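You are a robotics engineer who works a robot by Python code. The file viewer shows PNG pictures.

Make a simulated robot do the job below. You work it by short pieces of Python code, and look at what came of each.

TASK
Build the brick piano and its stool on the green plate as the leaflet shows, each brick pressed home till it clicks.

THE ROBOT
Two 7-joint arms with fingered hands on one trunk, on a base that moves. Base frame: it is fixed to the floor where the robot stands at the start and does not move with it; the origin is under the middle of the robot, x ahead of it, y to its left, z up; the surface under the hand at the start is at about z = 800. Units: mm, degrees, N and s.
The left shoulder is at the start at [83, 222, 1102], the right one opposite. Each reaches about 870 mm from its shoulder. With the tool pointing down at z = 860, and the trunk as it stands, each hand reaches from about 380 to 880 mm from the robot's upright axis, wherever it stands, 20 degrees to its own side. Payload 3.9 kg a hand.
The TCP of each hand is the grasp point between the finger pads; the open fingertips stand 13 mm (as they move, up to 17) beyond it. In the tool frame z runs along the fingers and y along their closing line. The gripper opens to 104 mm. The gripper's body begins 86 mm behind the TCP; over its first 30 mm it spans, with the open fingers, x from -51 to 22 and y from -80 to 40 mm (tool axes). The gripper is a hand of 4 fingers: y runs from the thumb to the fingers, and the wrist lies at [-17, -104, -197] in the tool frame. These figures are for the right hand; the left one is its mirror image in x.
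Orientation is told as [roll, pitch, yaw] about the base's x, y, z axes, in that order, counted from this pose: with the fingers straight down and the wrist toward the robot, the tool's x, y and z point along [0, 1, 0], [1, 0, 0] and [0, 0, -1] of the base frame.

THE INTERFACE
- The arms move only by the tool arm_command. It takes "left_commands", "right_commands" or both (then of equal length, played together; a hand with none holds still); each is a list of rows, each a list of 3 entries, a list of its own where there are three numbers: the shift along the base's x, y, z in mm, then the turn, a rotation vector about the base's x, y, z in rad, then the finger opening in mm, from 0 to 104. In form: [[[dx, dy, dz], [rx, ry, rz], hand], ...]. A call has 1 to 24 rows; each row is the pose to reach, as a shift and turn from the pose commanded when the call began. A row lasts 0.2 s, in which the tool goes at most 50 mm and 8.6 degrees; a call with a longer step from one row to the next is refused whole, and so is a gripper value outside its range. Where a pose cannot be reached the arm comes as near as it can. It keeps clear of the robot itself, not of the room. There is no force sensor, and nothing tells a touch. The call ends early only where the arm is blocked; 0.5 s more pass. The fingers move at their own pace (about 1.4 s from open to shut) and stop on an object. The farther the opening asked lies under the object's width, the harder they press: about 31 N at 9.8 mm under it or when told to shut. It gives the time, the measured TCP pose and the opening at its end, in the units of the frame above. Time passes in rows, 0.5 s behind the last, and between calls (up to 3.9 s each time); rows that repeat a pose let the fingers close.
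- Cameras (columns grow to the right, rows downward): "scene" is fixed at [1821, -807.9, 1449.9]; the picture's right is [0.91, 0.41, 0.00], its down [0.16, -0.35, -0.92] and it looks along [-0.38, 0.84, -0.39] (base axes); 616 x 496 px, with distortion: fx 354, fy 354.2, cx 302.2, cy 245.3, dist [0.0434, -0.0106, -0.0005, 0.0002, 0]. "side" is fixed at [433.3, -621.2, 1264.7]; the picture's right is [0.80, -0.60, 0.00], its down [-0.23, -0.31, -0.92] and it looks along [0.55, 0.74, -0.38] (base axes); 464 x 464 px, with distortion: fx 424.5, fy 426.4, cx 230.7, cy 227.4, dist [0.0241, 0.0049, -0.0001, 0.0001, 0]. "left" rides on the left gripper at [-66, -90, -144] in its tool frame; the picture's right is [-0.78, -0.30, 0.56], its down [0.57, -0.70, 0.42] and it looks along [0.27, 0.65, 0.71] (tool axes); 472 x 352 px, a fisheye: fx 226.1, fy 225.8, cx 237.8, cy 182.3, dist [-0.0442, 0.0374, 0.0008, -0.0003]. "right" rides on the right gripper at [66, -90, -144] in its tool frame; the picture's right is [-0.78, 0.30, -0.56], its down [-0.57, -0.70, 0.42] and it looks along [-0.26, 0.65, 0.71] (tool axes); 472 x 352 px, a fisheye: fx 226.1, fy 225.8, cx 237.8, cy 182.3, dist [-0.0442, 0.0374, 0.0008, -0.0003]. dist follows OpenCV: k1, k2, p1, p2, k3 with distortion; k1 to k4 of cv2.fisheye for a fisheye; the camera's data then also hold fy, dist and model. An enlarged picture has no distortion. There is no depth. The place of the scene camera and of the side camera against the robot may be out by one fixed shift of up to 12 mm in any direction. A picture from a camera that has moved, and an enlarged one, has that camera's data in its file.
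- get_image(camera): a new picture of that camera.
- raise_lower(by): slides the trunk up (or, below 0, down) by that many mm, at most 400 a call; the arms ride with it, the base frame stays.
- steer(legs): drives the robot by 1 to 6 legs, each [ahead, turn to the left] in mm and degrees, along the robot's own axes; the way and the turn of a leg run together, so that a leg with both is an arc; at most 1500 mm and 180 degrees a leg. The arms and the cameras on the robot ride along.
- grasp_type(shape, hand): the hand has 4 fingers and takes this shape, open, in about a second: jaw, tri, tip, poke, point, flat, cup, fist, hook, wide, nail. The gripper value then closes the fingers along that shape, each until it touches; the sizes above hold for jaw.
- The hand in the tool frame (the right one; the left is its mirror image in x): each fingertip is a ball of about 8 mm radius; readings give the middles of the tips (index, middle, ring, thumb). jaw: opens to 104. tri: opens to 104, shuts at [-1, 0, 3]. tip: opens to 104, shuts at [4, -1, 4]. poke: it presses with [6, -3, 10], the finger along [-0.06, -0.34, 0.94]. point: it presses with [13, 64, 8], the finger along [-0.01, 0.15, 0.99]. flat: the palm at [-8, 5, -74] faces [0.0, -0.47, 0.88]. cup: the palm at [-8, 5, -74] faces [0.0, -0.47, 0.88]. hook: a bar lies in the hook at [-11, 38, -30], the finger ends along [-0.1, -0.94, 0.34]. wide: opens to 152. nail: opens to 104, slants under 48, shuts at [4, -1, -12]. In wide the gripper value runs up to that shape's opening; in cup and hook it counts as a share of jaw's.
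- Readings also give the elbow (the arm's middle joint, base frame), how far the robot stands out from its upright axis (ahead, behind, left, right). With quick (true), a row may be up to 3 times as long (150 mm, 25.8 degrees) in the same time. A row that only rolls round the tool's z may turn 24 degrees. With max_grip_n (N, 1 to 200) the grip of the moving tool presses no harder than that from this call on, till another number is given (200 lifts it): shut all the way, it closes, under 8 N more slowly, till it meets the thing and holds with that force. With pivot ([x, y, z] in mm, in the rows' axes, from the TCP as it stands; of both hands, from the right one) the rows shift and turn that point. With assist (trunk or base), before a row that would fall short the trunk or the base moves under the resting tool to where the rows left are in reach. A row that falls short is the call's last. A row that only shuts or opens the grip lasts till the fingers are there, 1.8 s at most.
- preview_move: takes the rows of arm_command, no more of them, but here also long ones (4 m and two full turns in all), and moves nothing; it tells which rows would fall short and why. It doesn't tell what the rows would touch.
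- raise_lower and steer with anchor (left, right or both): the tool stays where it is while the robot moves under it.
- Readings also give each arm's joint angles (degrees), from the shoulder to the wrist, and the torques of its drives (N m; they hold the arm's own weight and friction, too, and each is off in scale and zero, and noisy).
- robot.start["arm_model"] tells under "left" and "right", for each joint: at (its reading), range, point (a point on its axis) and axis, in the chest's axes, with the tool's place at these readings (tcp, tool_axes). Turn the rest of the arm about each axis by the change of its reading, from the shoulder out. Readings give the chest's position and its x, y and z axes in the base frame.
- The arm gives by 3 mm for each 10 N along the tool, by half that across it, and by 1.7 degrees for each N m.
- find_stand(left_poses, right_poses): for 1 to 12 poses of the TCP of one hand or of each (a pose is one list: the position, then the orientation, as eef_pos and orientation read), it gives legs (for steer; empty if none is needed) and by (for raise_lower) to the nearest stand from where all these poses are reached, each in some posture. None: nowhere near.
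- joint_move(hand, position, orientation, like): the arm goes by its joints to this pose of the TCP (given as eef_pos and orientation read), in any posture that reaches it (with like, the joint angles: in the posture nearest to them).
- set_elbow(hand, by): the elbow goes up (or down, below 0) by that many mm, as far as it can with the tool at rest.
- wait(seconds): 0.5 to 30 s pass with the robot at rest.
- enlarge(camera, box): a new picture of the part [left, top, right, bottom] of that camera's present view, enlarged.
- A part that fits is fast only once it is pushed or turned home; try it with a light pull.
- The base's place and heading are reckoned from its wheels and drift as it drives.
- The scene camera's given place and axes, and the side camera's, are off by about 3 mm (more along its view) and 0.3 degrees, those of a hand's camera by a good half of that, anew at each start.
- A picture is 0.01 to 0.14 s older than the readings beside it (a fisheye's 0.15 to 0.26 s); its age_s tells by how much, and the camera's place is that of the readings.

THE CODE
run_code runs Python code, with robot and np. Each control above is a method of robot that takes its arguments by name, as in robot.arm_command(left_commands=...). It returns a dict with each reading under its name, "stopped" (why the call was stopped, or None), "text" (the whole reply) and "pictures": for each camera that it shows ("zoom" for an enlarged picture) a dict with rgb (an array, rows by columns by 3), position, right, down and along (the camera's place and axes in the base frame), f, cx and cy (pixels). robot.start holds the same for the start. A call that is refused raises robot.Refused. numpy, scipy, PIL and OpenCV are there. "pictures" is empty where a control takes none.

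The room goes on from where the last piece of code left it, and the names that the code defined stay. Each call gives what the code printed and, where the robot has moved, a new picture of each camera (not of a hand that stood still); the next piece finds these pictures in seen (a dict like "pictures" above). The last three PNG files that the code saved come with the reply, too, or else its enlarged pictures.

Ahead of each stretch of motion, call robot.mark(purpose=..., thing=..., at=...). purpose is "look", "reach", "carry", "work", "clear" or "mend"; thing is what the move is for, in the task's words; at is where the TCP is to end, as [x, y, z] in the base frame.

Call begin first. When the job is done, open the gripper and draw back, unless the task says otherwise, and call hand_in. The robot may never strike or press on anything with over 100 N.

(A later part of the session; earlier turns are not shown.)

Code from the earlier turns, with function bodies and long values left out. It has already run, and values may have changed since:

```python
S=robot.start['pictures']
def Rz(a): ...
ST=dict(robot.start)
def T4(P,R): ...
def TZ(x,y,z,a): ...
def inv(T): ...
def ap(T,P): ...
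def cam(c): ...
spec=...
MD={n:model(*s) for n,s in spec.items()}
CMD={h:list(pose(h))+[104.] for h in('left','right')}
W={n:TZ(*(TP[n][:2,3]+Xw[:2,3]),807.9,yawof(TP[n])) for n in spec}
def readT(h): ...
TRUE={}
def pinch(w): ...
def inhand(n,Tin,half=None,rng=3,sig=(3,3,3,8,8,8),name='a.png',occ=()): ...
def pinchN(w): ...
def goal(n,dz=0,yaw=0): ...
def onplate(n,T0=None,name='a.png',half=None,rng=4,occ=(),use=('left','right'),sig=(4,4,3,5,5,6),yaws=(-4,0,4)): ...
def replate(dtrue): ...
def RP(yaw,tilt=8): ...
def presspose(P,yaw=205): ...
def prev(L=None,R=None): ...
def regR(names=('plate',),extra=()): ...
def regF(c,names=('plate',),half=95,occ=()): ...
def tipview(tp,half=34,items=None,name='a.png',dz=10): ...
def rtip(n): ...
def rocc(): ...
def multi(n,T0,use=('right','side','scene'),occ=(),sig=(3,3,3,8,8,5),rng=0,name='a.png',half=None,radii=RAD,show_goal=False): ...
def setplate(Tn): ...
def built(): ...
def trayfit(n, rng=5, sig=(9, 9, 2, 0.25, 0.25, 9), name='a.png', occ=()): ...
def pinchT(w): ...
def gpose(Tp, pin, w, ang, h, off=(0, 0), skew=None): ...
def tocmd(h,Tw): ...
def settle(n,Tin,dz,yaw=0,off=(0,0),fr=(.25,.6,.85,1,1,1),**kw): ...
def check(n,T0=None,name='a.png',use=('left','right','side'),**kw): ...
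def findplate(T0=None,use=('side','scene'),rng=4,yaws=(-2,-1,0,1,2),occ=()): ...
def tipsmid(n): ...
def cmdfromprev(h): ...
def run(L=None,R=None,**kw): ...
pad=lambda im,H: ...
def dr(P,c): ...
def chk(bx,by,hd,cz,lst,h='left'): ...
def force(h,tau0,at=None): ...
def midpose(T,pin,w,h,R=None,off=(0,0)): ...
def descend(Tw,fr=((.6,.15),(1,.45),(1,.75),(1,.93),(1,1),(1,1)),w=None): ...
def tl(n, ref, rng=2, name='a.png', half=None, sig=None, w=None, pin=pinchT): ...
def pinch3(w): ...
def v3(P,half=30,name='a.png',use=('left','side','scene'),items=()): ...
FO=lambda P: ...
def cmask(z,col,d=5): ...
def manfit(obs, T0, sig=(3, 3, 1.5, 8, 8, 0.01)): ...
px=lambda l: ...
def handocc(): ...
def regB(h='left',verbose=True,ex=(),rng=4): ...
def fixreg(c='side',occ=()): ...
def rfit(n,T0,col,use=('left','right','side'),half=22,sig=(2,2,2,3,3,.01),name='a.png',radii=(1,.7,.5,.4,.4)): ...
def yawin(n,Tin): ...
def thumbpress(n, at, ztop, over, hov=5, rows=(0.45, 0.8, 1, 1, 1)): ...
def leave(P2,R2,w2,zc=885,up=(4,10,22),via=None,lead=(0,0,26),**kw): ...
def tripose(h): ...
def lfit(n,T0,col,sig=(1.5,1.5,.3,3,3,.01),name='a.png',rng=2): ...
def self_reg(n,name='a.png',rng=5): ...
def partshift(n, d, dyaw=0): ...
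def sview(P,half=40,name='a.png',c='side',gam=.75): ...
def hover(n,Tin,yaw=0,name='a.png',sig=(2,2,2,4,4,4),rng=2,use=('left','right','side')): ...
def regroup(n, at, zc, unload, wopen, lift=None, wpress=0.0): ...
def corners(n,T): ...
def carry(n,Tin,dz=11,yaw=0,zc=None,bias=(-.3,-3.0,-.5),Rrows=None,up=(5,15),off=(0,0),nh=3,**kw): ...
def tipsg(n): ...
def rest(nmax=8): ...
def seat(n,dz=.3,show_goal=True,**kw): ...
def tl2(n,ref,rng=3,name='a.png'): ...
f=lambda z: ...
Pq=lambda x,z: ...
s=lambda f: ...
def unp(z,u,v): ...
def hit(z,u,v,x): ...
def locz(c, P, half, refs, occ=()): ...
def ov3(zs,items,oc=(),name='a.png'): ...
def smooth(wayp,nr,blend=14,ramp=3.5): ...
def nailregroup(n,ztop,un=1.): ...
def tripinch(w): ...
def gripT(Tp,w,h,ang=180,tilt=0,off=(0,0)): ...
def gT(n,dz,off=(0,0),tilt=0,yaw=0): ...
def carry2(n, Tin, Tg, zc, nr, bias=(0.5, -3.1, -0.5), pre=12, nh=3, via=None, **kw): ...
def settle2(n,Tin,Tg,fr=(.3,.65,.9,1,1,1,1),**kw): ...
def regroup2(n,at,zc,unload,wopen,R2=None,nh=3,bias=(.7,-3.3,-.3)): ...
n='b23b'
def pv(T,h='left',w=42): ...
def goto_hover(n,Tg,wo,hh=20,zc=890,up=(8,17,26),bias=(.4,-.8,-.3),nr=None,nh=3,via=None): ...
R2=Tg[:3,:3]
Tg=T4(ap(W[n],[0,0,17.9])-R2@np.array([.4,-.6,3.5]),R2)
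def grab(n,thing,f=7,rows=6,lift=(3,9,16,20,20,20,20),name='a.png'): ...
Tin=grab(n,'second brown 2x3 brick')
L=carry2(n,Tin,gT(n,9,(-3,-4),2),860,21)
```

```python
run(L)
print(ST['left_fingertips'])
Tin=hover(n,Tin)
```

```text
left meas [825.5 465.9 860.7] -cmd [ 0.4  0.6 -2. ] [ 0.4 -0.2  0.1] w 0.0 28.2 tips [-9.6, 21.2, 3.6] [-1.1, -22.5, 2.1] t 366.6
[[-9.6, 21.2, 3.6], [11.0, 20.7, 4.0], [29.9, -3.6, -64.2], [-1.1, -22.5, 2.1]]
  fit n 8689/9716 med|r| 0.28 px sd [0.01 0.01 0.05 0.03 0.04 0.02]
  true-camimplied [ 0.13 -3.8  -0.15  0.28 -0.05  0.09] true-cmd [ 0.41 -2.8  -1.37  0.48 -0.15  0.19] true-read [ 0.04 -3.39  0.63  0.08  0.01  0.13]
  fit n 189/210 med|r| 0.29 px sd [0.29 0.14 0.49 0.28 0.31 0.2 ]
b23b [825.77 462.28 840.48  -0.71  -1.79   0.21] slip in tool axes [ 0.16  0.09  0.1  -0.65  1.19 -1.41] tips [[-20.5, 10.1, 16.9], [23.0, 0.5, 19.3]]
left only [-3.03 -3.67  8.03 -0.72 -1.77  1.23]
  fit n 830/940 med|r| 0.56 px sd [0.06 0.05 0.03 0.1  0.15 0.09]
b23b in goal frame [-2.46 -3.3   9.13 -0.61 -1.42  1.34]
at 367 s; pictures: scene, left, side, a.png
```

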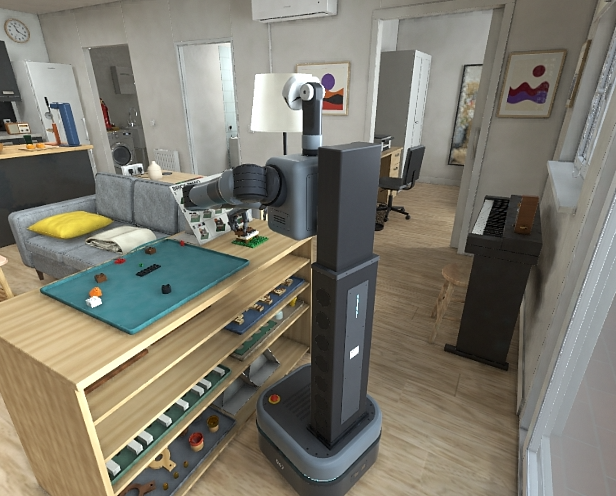

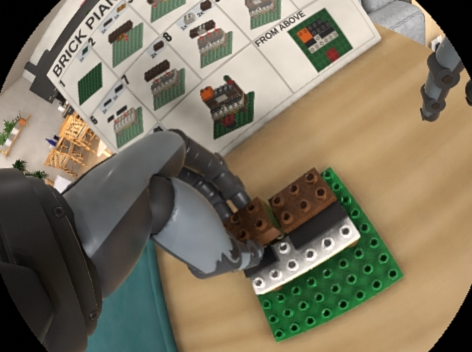

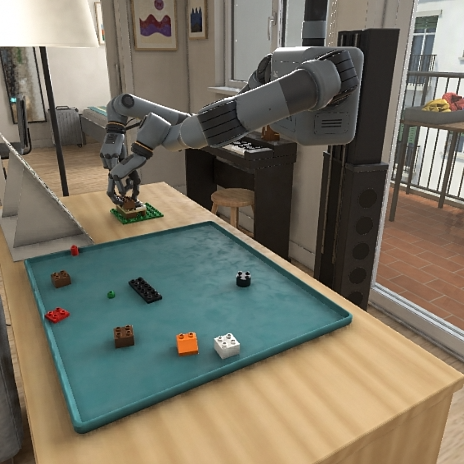

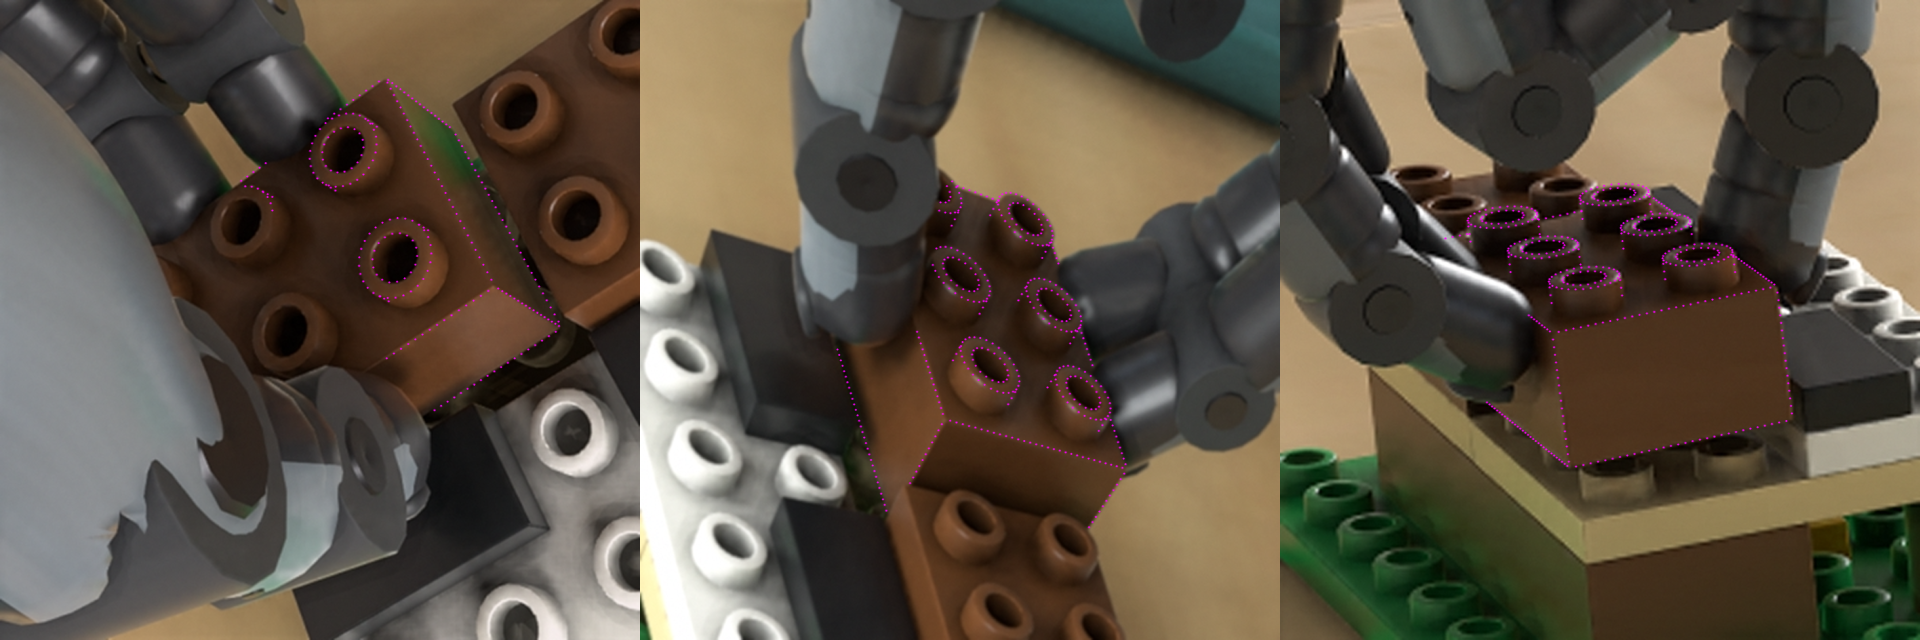

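```python
settle2(n,Tin,gT(n,5.0,(-.7,-.4),1.3))
Tin=hover(n,Tin)
```

```text
step [ 1.85  2.68 -4.13]
left meas [827.2 468.7 857.6] -cmd [ 0.2  0.7 -1. ] [ 0.1  0.  -0.1] w 0.0 28.2 tips [-9.6, 21.2, 3.6] [-1.1, -22.5, 2.1] t 368.1
  fit n 8475/9382 med|r| 0.31 px sd [0.01 0.01 0.05 0.03 0.04 0.02]
  true-camimplied [ 1.13 -3.54 -0.31  0.26 -0.01  0.1 ] true-cmd [ 0.32 -2.99 -0.98  0.29  0.04  0.04] true-read [ 0.1  -3.7  -0.02  0.19  0.02  0.13]
  fit n 155/175 med|r| 0.37 px sd [0.28 0.22 0.49 0.53 0.32 0.25]
b23b [827.42 464.84 836.8   -0.55  -1.4   -1.21] slip in tool axes [0.44 0.62 1.   0.28 0.36 0.04] tips [[-20.5, 10.2, 16.8], [23.0, 0.5, 19.2]]
left only [-1.43 -1.08  4.35 -0.56 -1.38 -0.2 ]
  fit n 784/885 med|r| 0.56 px sd [0.06 0.06 0.03 0.11 0.15 0.1 ]
b23b in goal frame [-0.85 -0.61  5.27 -0.15 -1.08 -0.13]
at 368 s; pictures: scene, left, side, a.png
```

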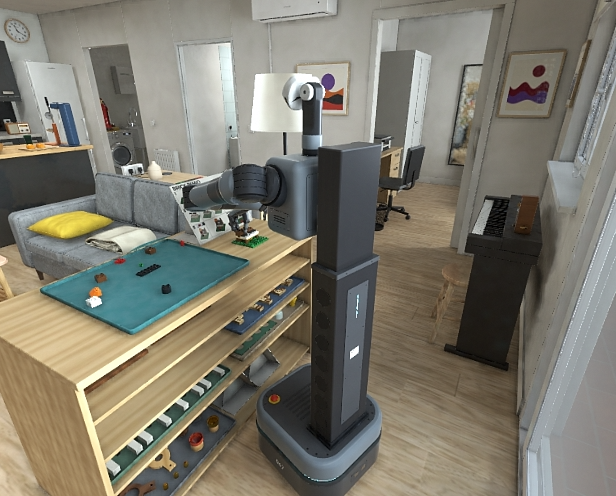

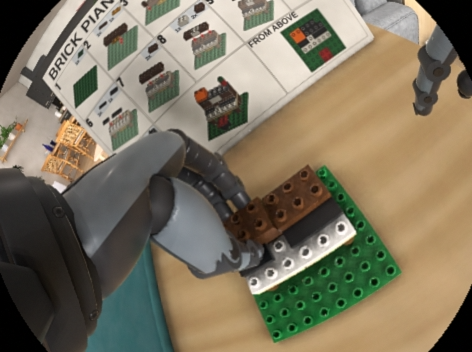

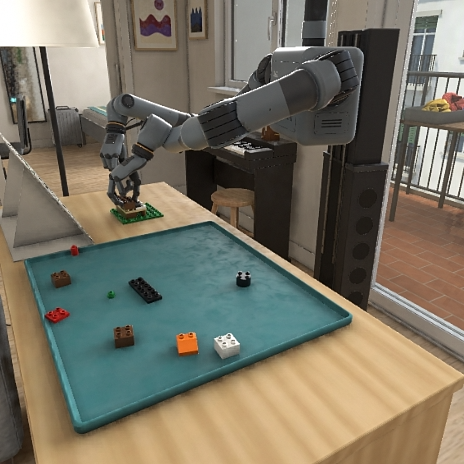

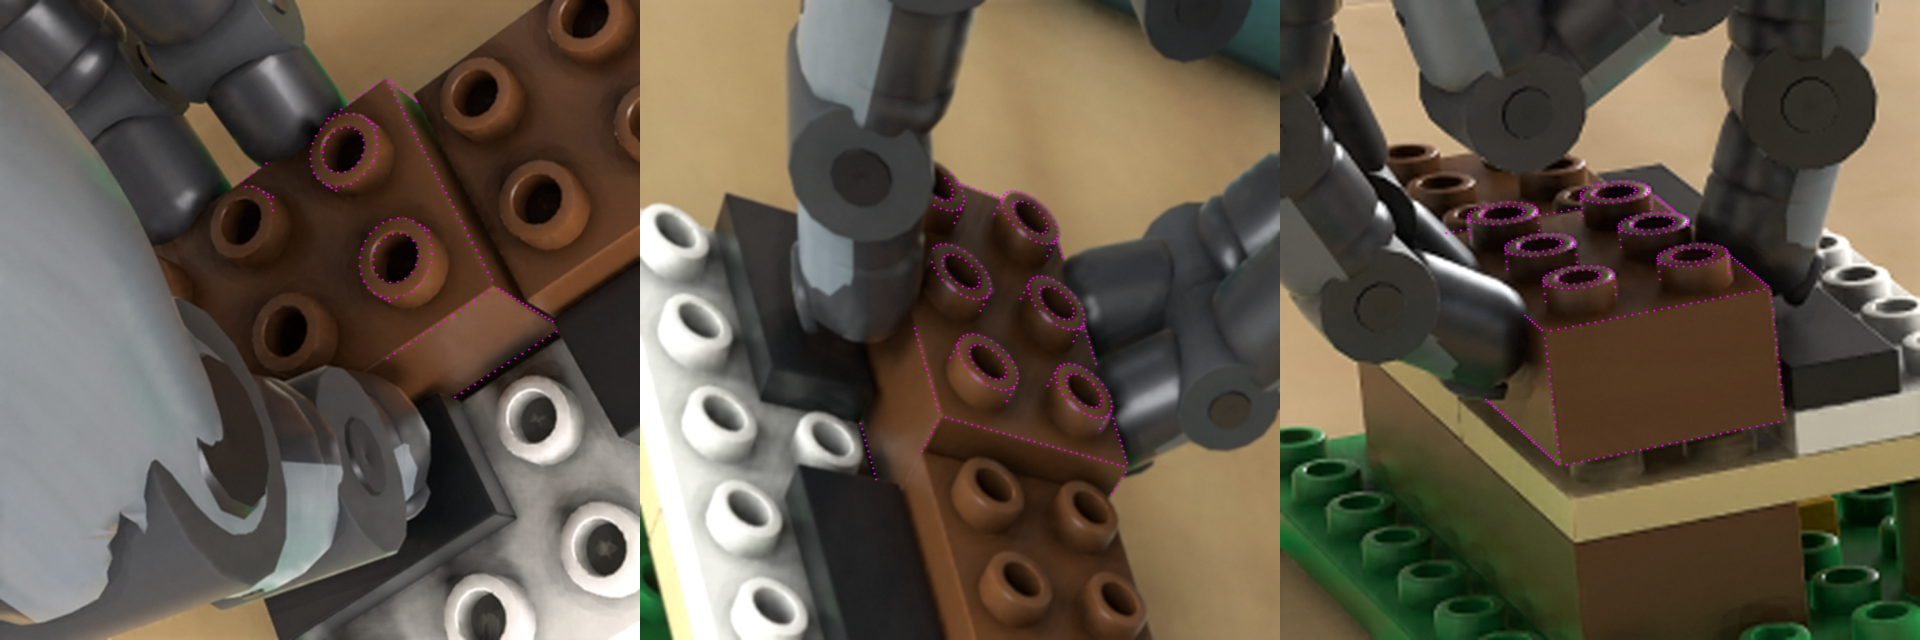

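```python
def push(d,zs,dyaw=0,**kw):
    P,R_,w=CMD['left']; d=np.array([d[0],d[1],0]); Rn=Rz(dyaw)@R_; tau0=np.array(ST['left_joint torques'])
    run([(P+d+[0,0,-z],Rn,w) for z in list(zs)+[zs[-1]]*3],**kw); print(force('left',tau0),ST['left_fingertips'])
push((.65,.5),(.4,1.5,2.7,3.7,4.2))
Tin=hover(n,Tin)
```

```text
left meas [828.7 469.9 856.5] -cmd [1.1 1.4 2.1] [ 0.2  0.  -0.2] w 0.0 28.1 tips [-9.6, 21.2, 3.6] [0.4, -22.7, 2.5] t 369.8
[-0.3 -0.6  3.6] [[-9.6, 21.2, 3.6], [11.0, 20.7, 4.0], [29.9, -3.6, -64.2], [0.4, -22.7, 2.5]]
  fit n 8377/9259 med|r| 0.31 px sd [0.01 0.01 0.05 0.03 0.04 0.02]
  true-camimplied [-1.53 -0.83 -1.3   0.43  0.05  0.06] true-cmd [-0.25 -2.59  1.7   0.33  0.06 -0.06] true-read [-1.32 -4.   -0.44  0.14  0.05  0.12]
  fit n 163/171 med|r| 0.40 px sd [0.63 0.36 0.79 0.6  0.52 0.27]
b23b [828.68 465.68 837.14  -0.32  -2.18  -3.21] slip in tool axes [ 0.5  -0.67 -0.91  1.12  0.32  1.95] tips [[-21.8, 9.5, 15.3], [22.1, -0.2, 16.7]]
left only [-0.18 -0.22  4.69 -0.33 -2.16 -2.2 ]
  fit n 713/883 med|r| 0.89 px sd [0.07 0.07 0.03 0.13 0.18 0.12]
b23b in goal frame [-0.03 -0.42  4.36 -0.66 -2.91 -1.67]
at 370 s; pictures: scene, side, a.png
```

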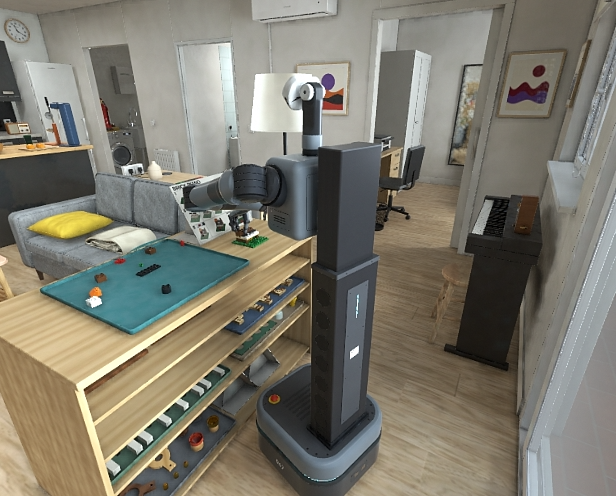

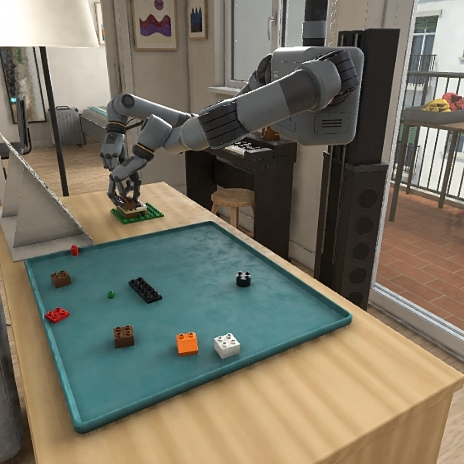

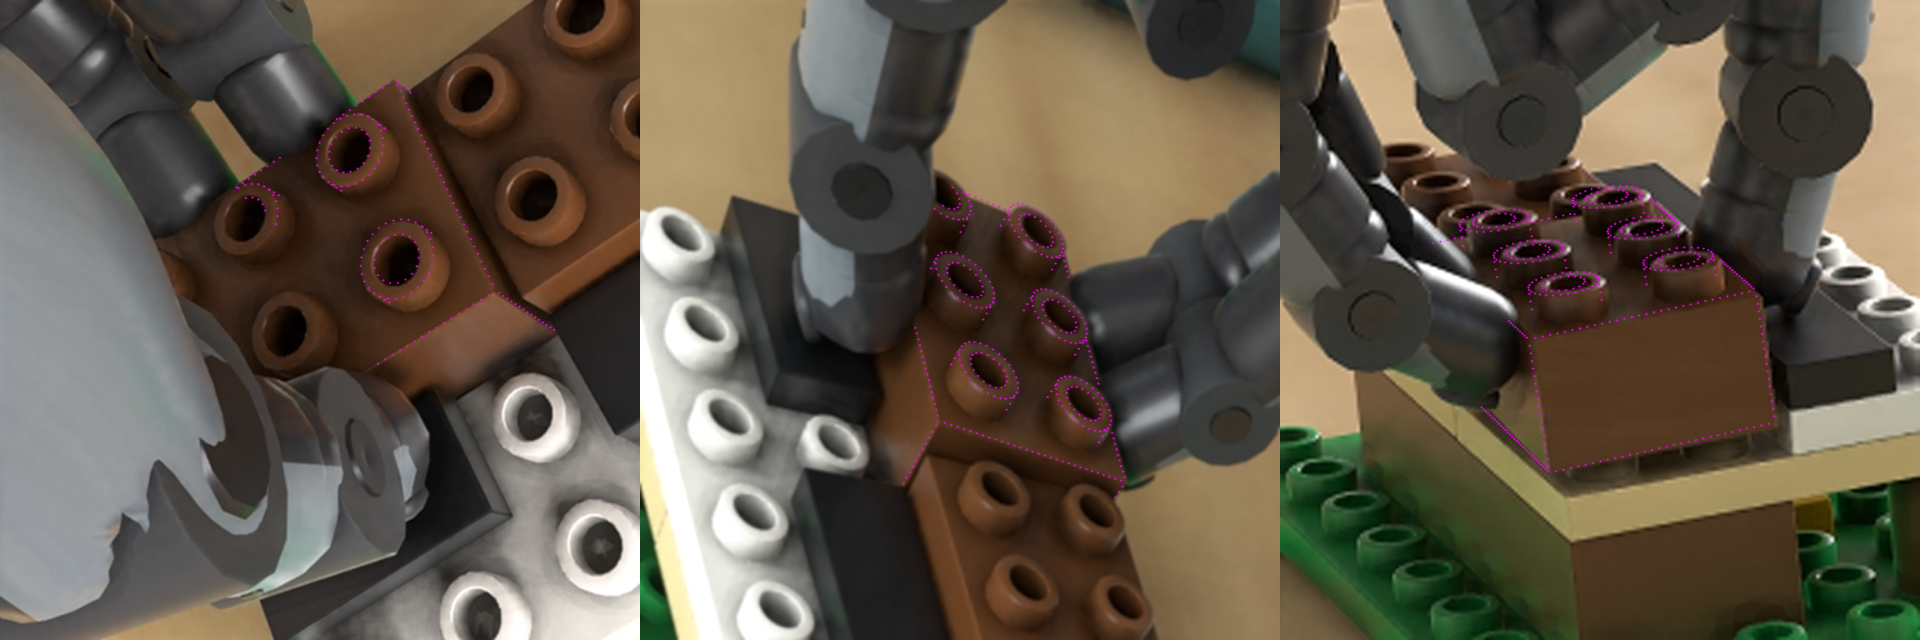

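```python
for c in('side','scene'): S[c]=cam(c)
zs=findplate(rng=2,yaws=(-1,0,1),occ=[(MD[n],goal(n,4)),(handocc(),readT('left'))])
Tin=hover(n,Tin); print(corners(n,TRUE['left']@Tin))
```

```text
fit n 5998/6350 med|r| 0.61 px sd [0.03 0.04 0.01 0.01 0.01 0.04]
plate [862.28 489.24 800.48   0.01  -0.02  -0.98] moved [ 0.98 -0.09  0.02 -0.   -0.    0.03]
  fit n 8431/9337 med|r| 0.31 px sd [0.01 0.01 0.05 0.03 0.04 0.02]
  true-camimplied [-0.53 -0.94 -1.3   0.41  0.02  0.11] true-cmd [ 0.76 -2.71  1.7   0.32  0.04 -0.01] true-read [-0.31 -4.12 -0.44  0.12  0.03  0.18]
  fit n 165/173 med|r| 0.35 px sd [0.62 0.35 0.78 0.6  0.52 0.27]
b23b [829.97 465.66 837.44  -0.38  -2.29  -3.14] slip in tool axes [-0.31 -0.15 -0.63 -0.67 -0.26  0.51] tips [[-22.1, 9.4, 15.0], [21.9, -0.3, 16.4]]
left only [ 0.12 -0.12  4.98 -0.39 -2.26 -2.16]
  fit n 778/883 med|r| 0.56 px sd [0.06 0.06 0.03 0.11 0.15 0.1 ]
b23b in goal frame [-0.65 -0.35  4.08 -0.25 -1.53 -2.24]
{'front-right': 4.41, 'front-left': 4.61, 'back-right': 3.55, 'back-left': 3.76}
at 370 s; pictures: a.png
```

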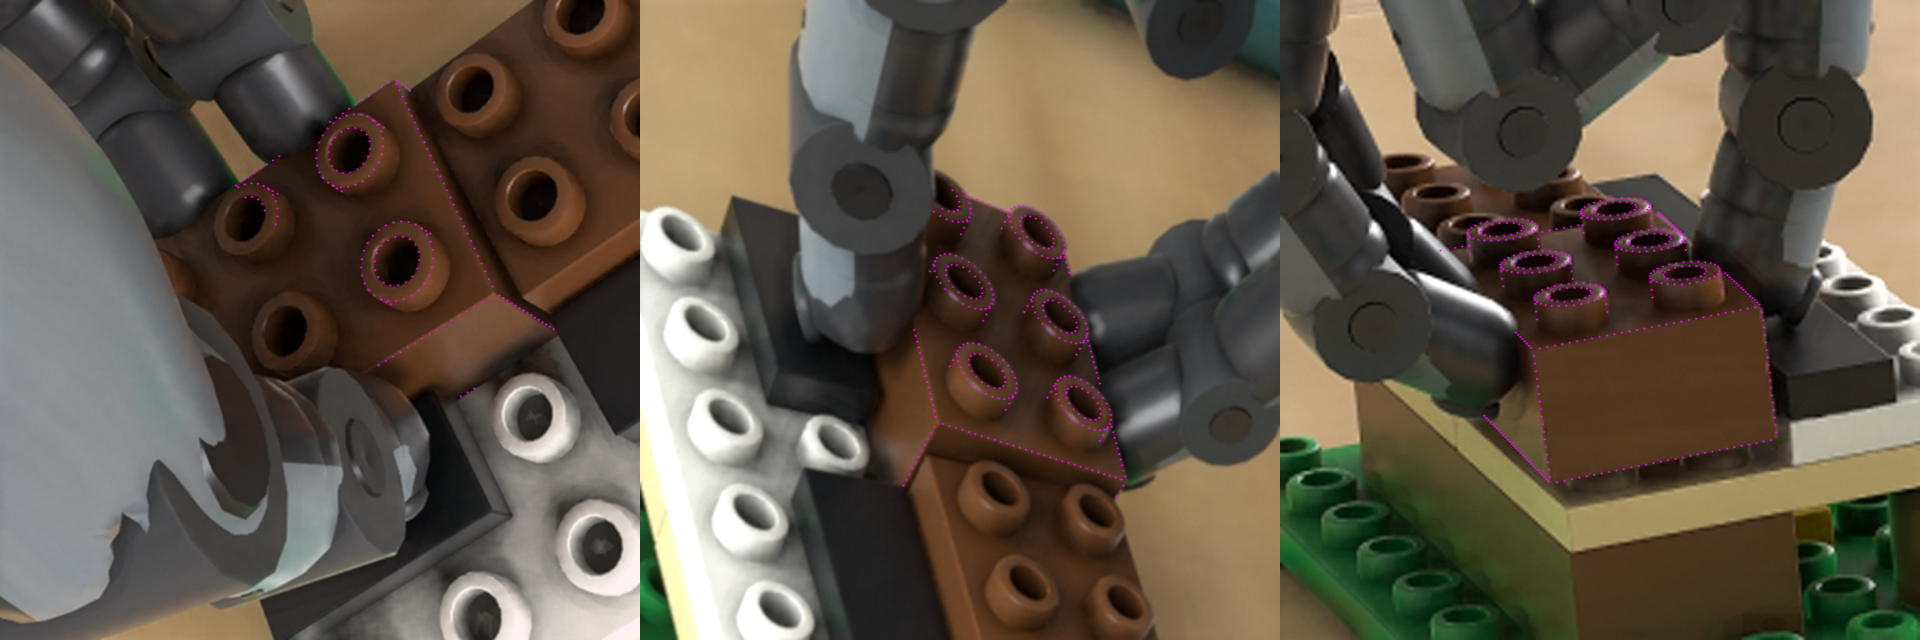

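```python
P,R_,w=CMD['left']; Rn=Rz(1.8)@R_; d=np.array([.4,.2,0])
run([(P+[0,0,2],R_,w),(P+d*.6+[0,0,3],Rz(1)@R_,w)]+[(P+d+[0,0,3],Rn,w)]*4)
def hov2(n,Tin):
    for c in('side','scene'): S[c]=cam(c)
    findplate(rng=2,yaws=(-1,0,1),occ=[(MD[n],readT('left')@TZ(0,0,0,0)@Tin),(handocc(),readT('left'))])
    Tin=hover(n,Tin); print(corners(n,TRUE['left']@Tin)); return Tin
Tin=hov2(n,Tin)
```

```text
left meas [828.3 469.8 856.8] -cmd [ 0.3  1.1 -0.6] [ 0.1 -0.1 -0.3] w 0.0 27.7 tips [-9.6, 21.2, 3.6] [-0.6, -22.9, 2.9] t 371.1
  fit n 5964/6333 med|r| 0.65 px sd [0.03 0.04 0.01 0.01 0.01 0.04]
plate [861.31 489.1  800.49   0.01  -0.03  -0.99] moved [-0.97 -0.15  0.01 -0.   -0.   -0.01]
  fit n 8350/9395 med|r| 0.30 px sd [0.01 0.01 0.05 0.03 0.04 0.02]
  true-camimplied [-0.47 -2.28 -1.6   0.23 -0.03  0.09] true-cmd [-0.06 -3.1  -1.09  0.26 -0.19 -0.03] true-read [-0.33 -4.21 -0.52  0.16 -0.11  0.26]
  fit n 144/163 med|r| 0.43 px sd [0.69 0.38 0.9  0.71 0.59 0.3 ]
b23b [829.38 465.56 837.01  -0.72  -2.    -0.76] slip in tool axes [-0.31 -0.51 -0.22  0.21  0.4  -0.68] tips [[-21.8, 9.5, 15.5], [22.2, 0.3, 16.8]]
left only [ 0.5  -0.07  4.54 -0.73 -1.98  0.22]
  fit n 752/860 med|r| 0.49 px sd [0.06 0.07 0.03 0.11 0.15 0.1 ]
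b23b in goal frame [ 0.03  0.08  3.93  0.06 -1.33  0.38]
{'front-right': 4.33, 'front-left': 4.28, 'back-right': 3.58, 'back-left': 3.53}
at 371 s; pictures: scene, side, a.png
```

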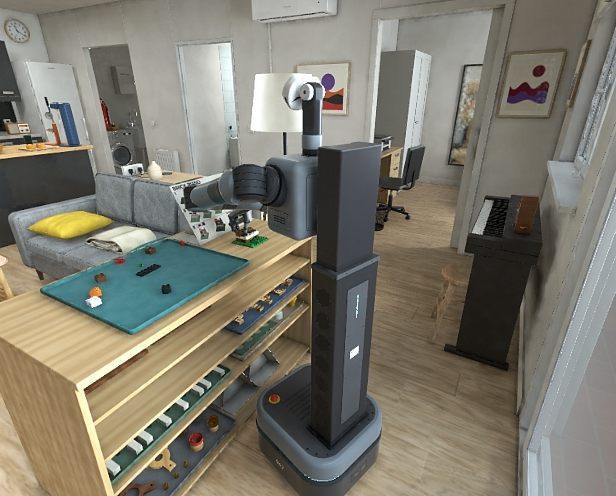

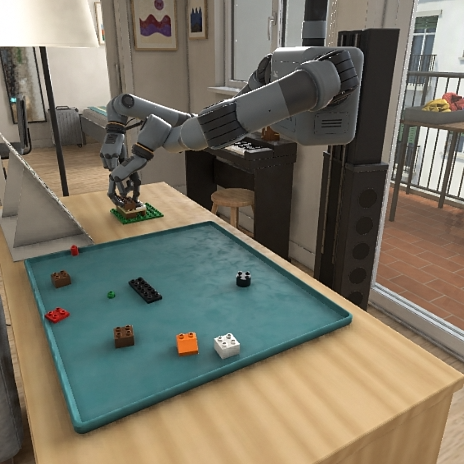

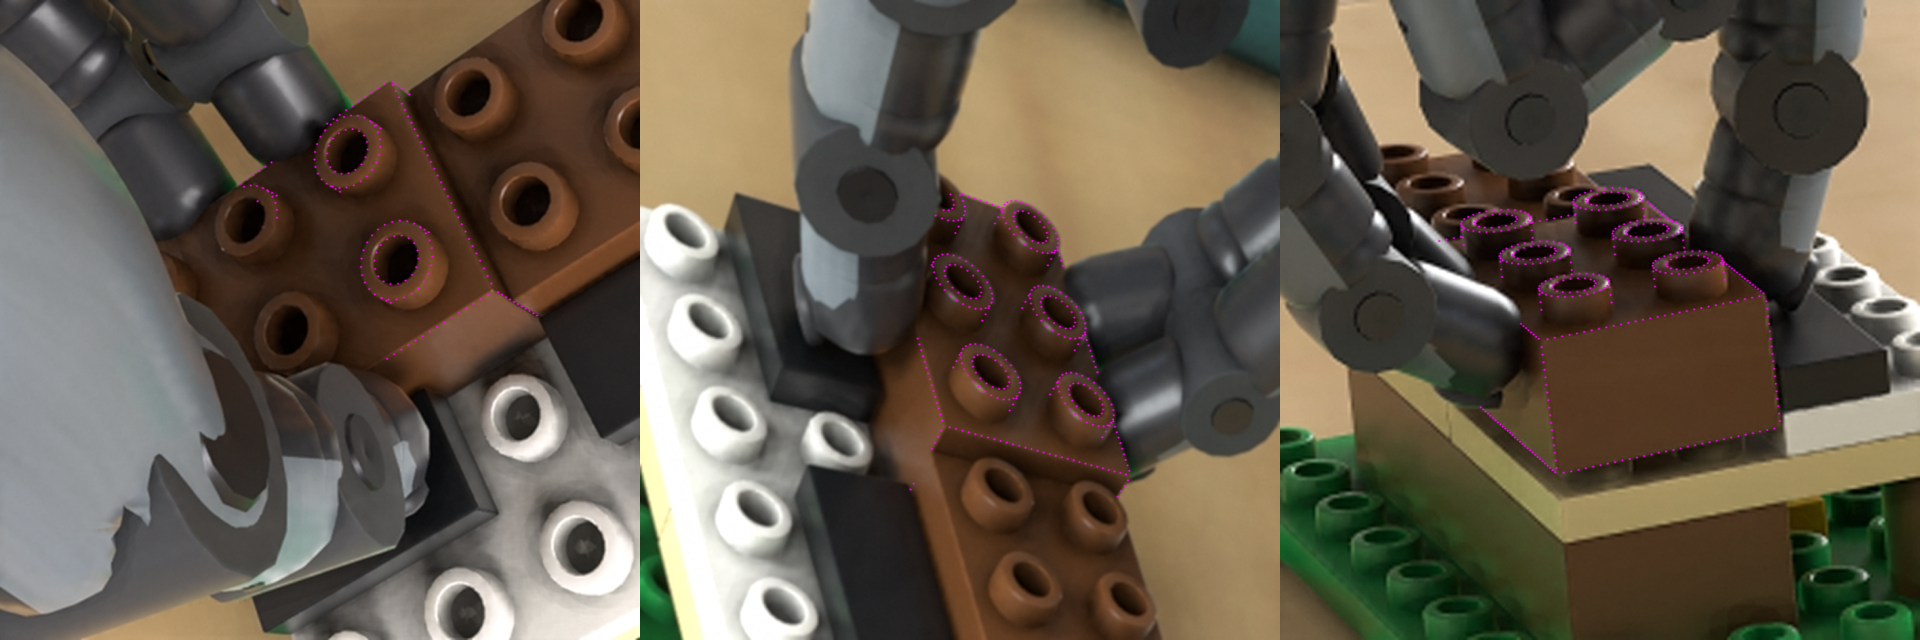

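```python
L=regroup2(n,(1,.6),40.7,0.3,40,nh=4,bias=(.2,-3.1,-.3)); assert prev(L)
robot.mark(purpose='work',thing='second brown 2x3 brick',at=[float(x) for x in L[-1][0]-[0,0,6]])
run(L,max_grip_n=10)
def chk2(n,dz=3.3):
    for c in('side','scene'): S[c]=cam(c)
    findplate(rng=2,yaws=(-1,0,1),occ=[(MD[n],goal(n,dz)),(handocc(),readT('left'))])
    T=check(n,goal(n,dz),sig=(1,1,3,3,3,1 if spec[n][:2]!=(1,1) else .01)); tipsg(n); print(corners(n,T)); return T
T=chk2(n)
```

```text
d [ 1.6  0.6 16.1]
every row is in reach
left meas [829.9 469.4 873.5] -cmd [0.2 0.1 0. ] [ 0.2 -0.   0.1] w 0.0 0.1 tips [-7.3, 4.7, 4.3] [-0.3, -7.0, 2.5] t 374.6
  fit n 6380/6672 med|r| 0.60 px sd [0.03 0.04 0.01 0.01 0.01 0.03]
plate [861.18 489.11 800.51   0.01  -0.03  -0.95] moved [-0.13  0.02  0.01  0.   -0.    0.03]
  fit n 9089/9859 med|r| 0.32 px sd [0.01 0.01 0.05 0.03 0.04 0.02]
  true-camimplied [ 0.1  -3.57 -0.93  0.23 -0.07  0.09] true-cmd [ 0.85 -3.8  -0.49  0.36 -0.09  0.09] true-read [ 0.63 -3.88 -0.51  0.16 -0.08  0.  ]
  fit n 708/802 med|r| 0.64 px sd [0.06 0.08 0.03 0.13 0.15 0.1 ]
b23b in goal frame [ 0.16 -0.06  3.74  0.29 -0.89  0.1 ]
  tips in goal frame [[-2.9, 7.2, 36.2], [8.8, 0.2, 38.0]]
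tips [[-2.9, 7.2, 36.2], [-1.2, -11.4, 37.7], [8.8, 0.2, 38.0]] mean [ 1.6 -1.3 37.3]
{'front-right': 4.11, 'front-left': 3.87, 'back-right': 3.61, 'back-left': 3.37}
at 375 s; pictures: scene, left, side, a.png
```

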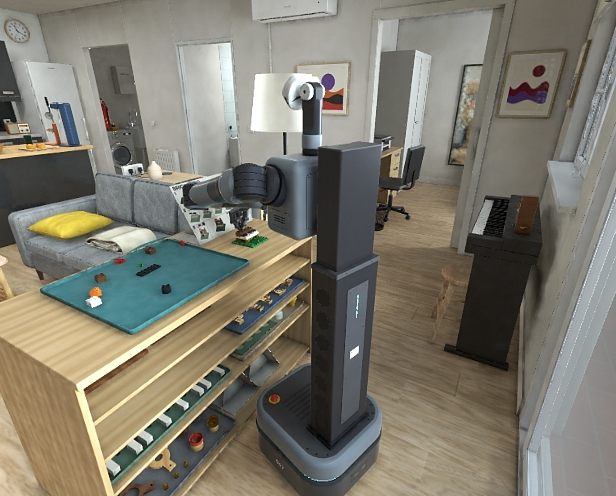

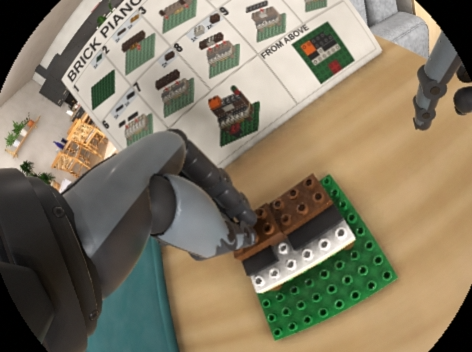

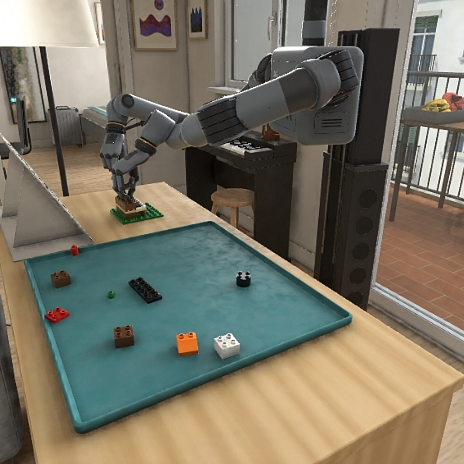

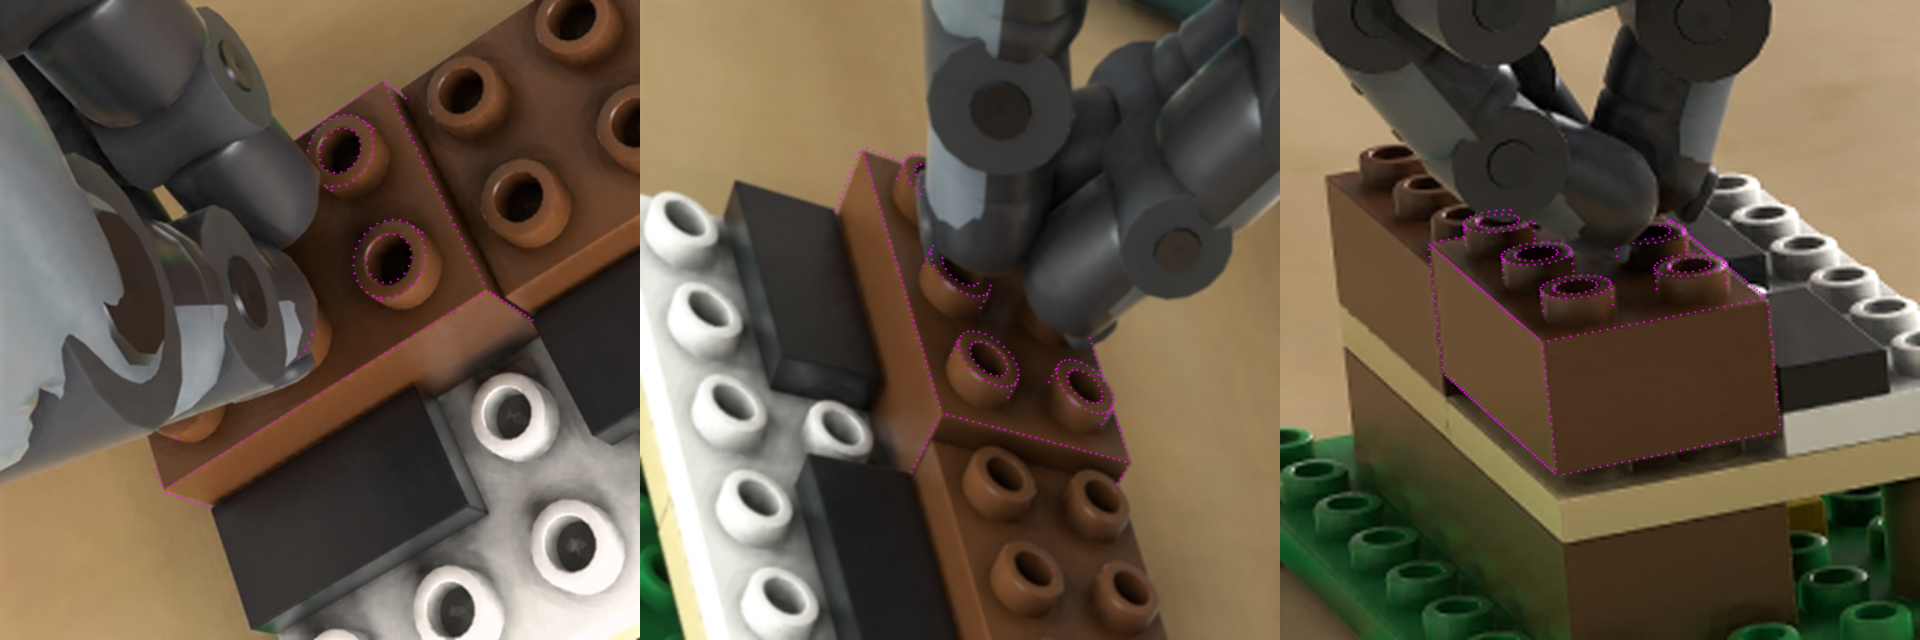

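```python
def press(depth,d=(0,0),nr=7):
    P,R_,w=CMD['left']; tau0=np.array(ST['left_joint torques'])
    fs=np.interp(np.arange(1,nr+1)/nr,[0,.3,.85,1],[0,.2,.9,1])
    run([(P+[d[0],d[1],-depth*f],R_,w) for f in list(fs)+[1,1,1]]); print('F',force('left',tau0))
press(21.5,(-.5,.6))
T=seat(n)
```

```text
left meas [831.7 471.  867.7] -cmd [ 2.5  1.1 15.7] [ 0.6  0.4 -0.1] w 0.0 0.1 tips [-7.3, 4.7, 4.3] [1.4, -4.3, 1.6] t 376.7
F [ 0.6  0.5 23.3]
  fit n 6345/6619 med|r| 0.58 px sd [0.03 0.04 0.01 0.01 0.01 0.03]
plate [861.15 489.08 800.52   0.01  -0.03  -0.96] moved [-0.03 -0.03  0.01  0.   -0.   -0.  ]
  fit n 9041/9656 med|r| 0.35 px sd [0.02 0.01 0.05 0.03 0.04 0.02]
  true-camimplied [ 0.87 -3.95 -1.41  0.2  -0.05  0.17] true-cmd [ 2.28 -2.48 14.96  0.92  0.29 -0.03] true-read [-0.25 -3.56 -0.76  0.32 -0.1   0.09]
  fit n 670/758 med|r| 0.63 px sd [0.07 0.09 0.03 0.14 0.16 0.1 ]
b23b in goal frame [-0.09 -0.2   0.42 -0.21  0.95  0.19]
  tips in goal frame [[-2.0, 9.3, 30.3], [7.0, 0.5, 32.8]]
tips [[-2.0, 9.3, 30.3], [-0.1, -9.5, 31.9], [7.0, 0.5, 32.8]] mean [ 1.6  0.1 31.6]
{'front-right': 0.06, 'front-left': 0.24, 'back-right': 0.6, 'back-left': 0.77}
at 377 s; pictures: scene, left, side, a.png
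```

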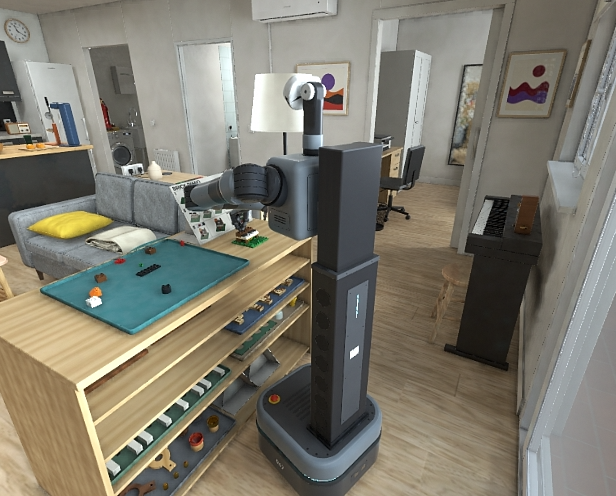

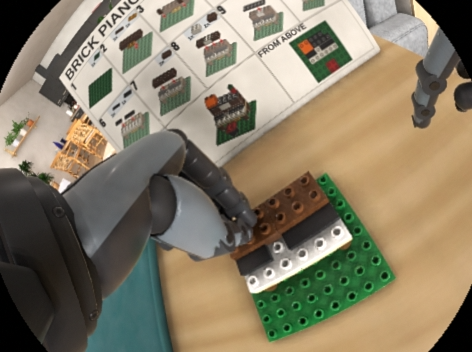

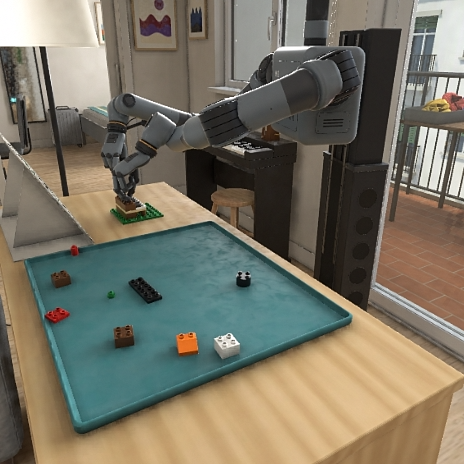

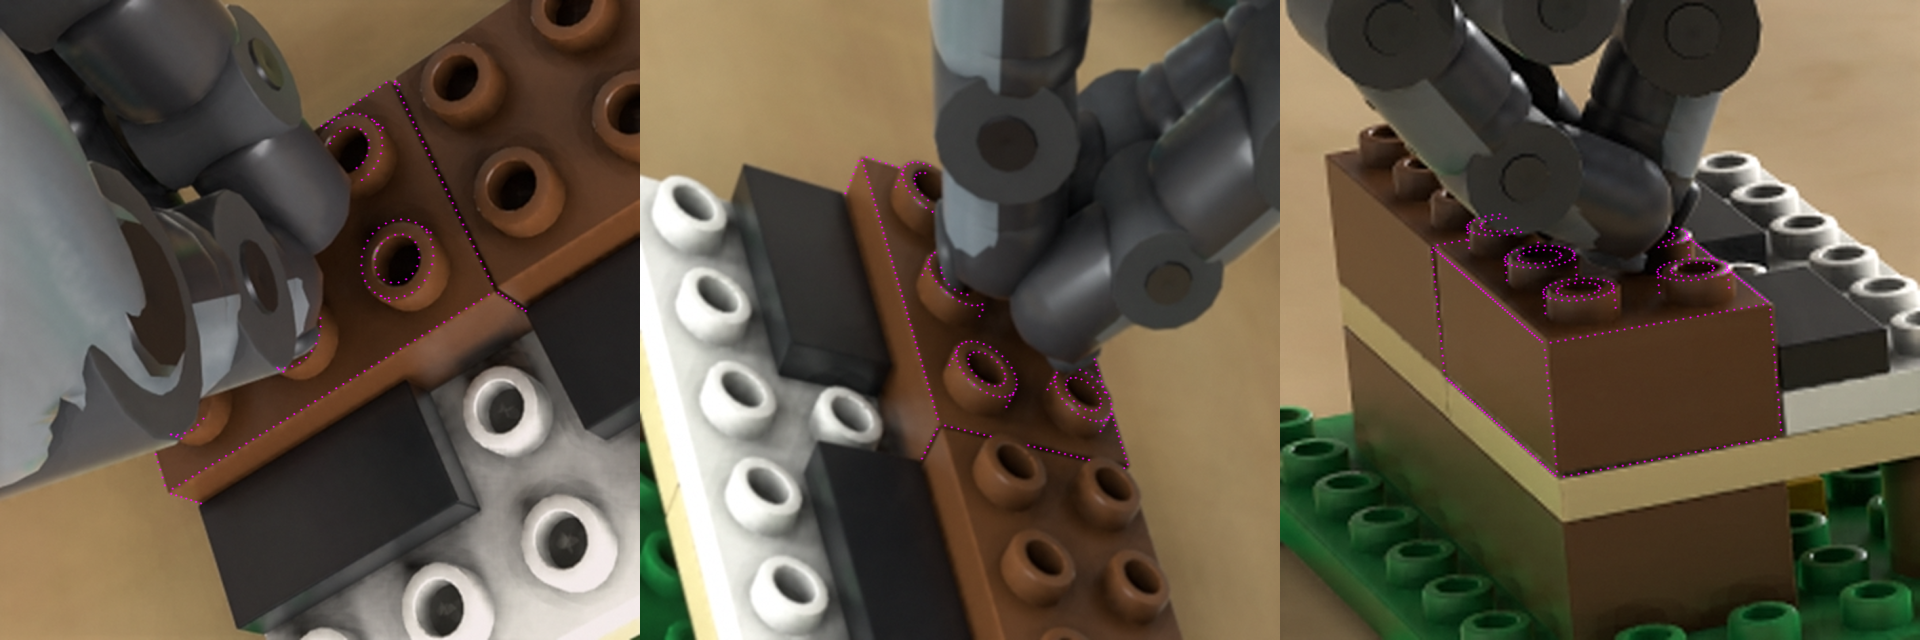

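```python
P,R_,w=CMD['left']
run([(P+[-1.0*k,0,-z],R_,w) for k,z in ((.7,1.5),(1.5,3),(1.8,3.8),(1.8,3.8),(1.8,3.8),(1.8,3.8))])
T=seat(n)
```

```text
left meas [829.6 471.3 867.4] -cmd [ 2.2  1.4 19.2] [ 0.8  0.4 -0.3] w 0.0 0.1 tips [-7.3, 4.7, 4.3] [1.4, -4.3, 1.6] t 378.0
  fit n 6336/6611 med|r| 0.58 px sd [0.03 0.04 0.01 0.01 0.01 0.03]
plate [861.08 489.12 800.53   0.01  -0.03  -0.96] moved [-0.07  0.04  0.01  0.   -0.   -0.01]
  fit n 9232/9832 med|r| 0.34 px sd [0.01 0.01 0.05 0.03 0.04 0.02]
  true-camimplied [ 0.05 -2.54 -0.35  0.26 -0.    0.06] true-cmd [ 3.14 -2.   18.65  0.99  0.3  -0.18] true-read [ 0.91 -3.38 -0.57  0.18 -0.09  0.14]
  fit n 664/761 med|r| 0.62 px sd [0.07 0.08 0.03 0.13 0.16 0.1 ]
b23b in goal frame [ 0.02 -0.09 -0.01  0.15 -0.57  0.21]
  tips in goal frame [[-2.9, 9.7, 30.2], [6.1, 0.9, 32.7]]
tips [[-2.9, 9.7, 30.2], [-1.0, -9.0, 31.7], [6.1, 0.9, 32.7]] mean [ 0.7  0.5 31.5]
{'front-right': 0.22, 'front-left': 0.09, 'back-right': -0.1, 'back-left': -0.23}
at 378 s; pictures: scene, side, a.png
```

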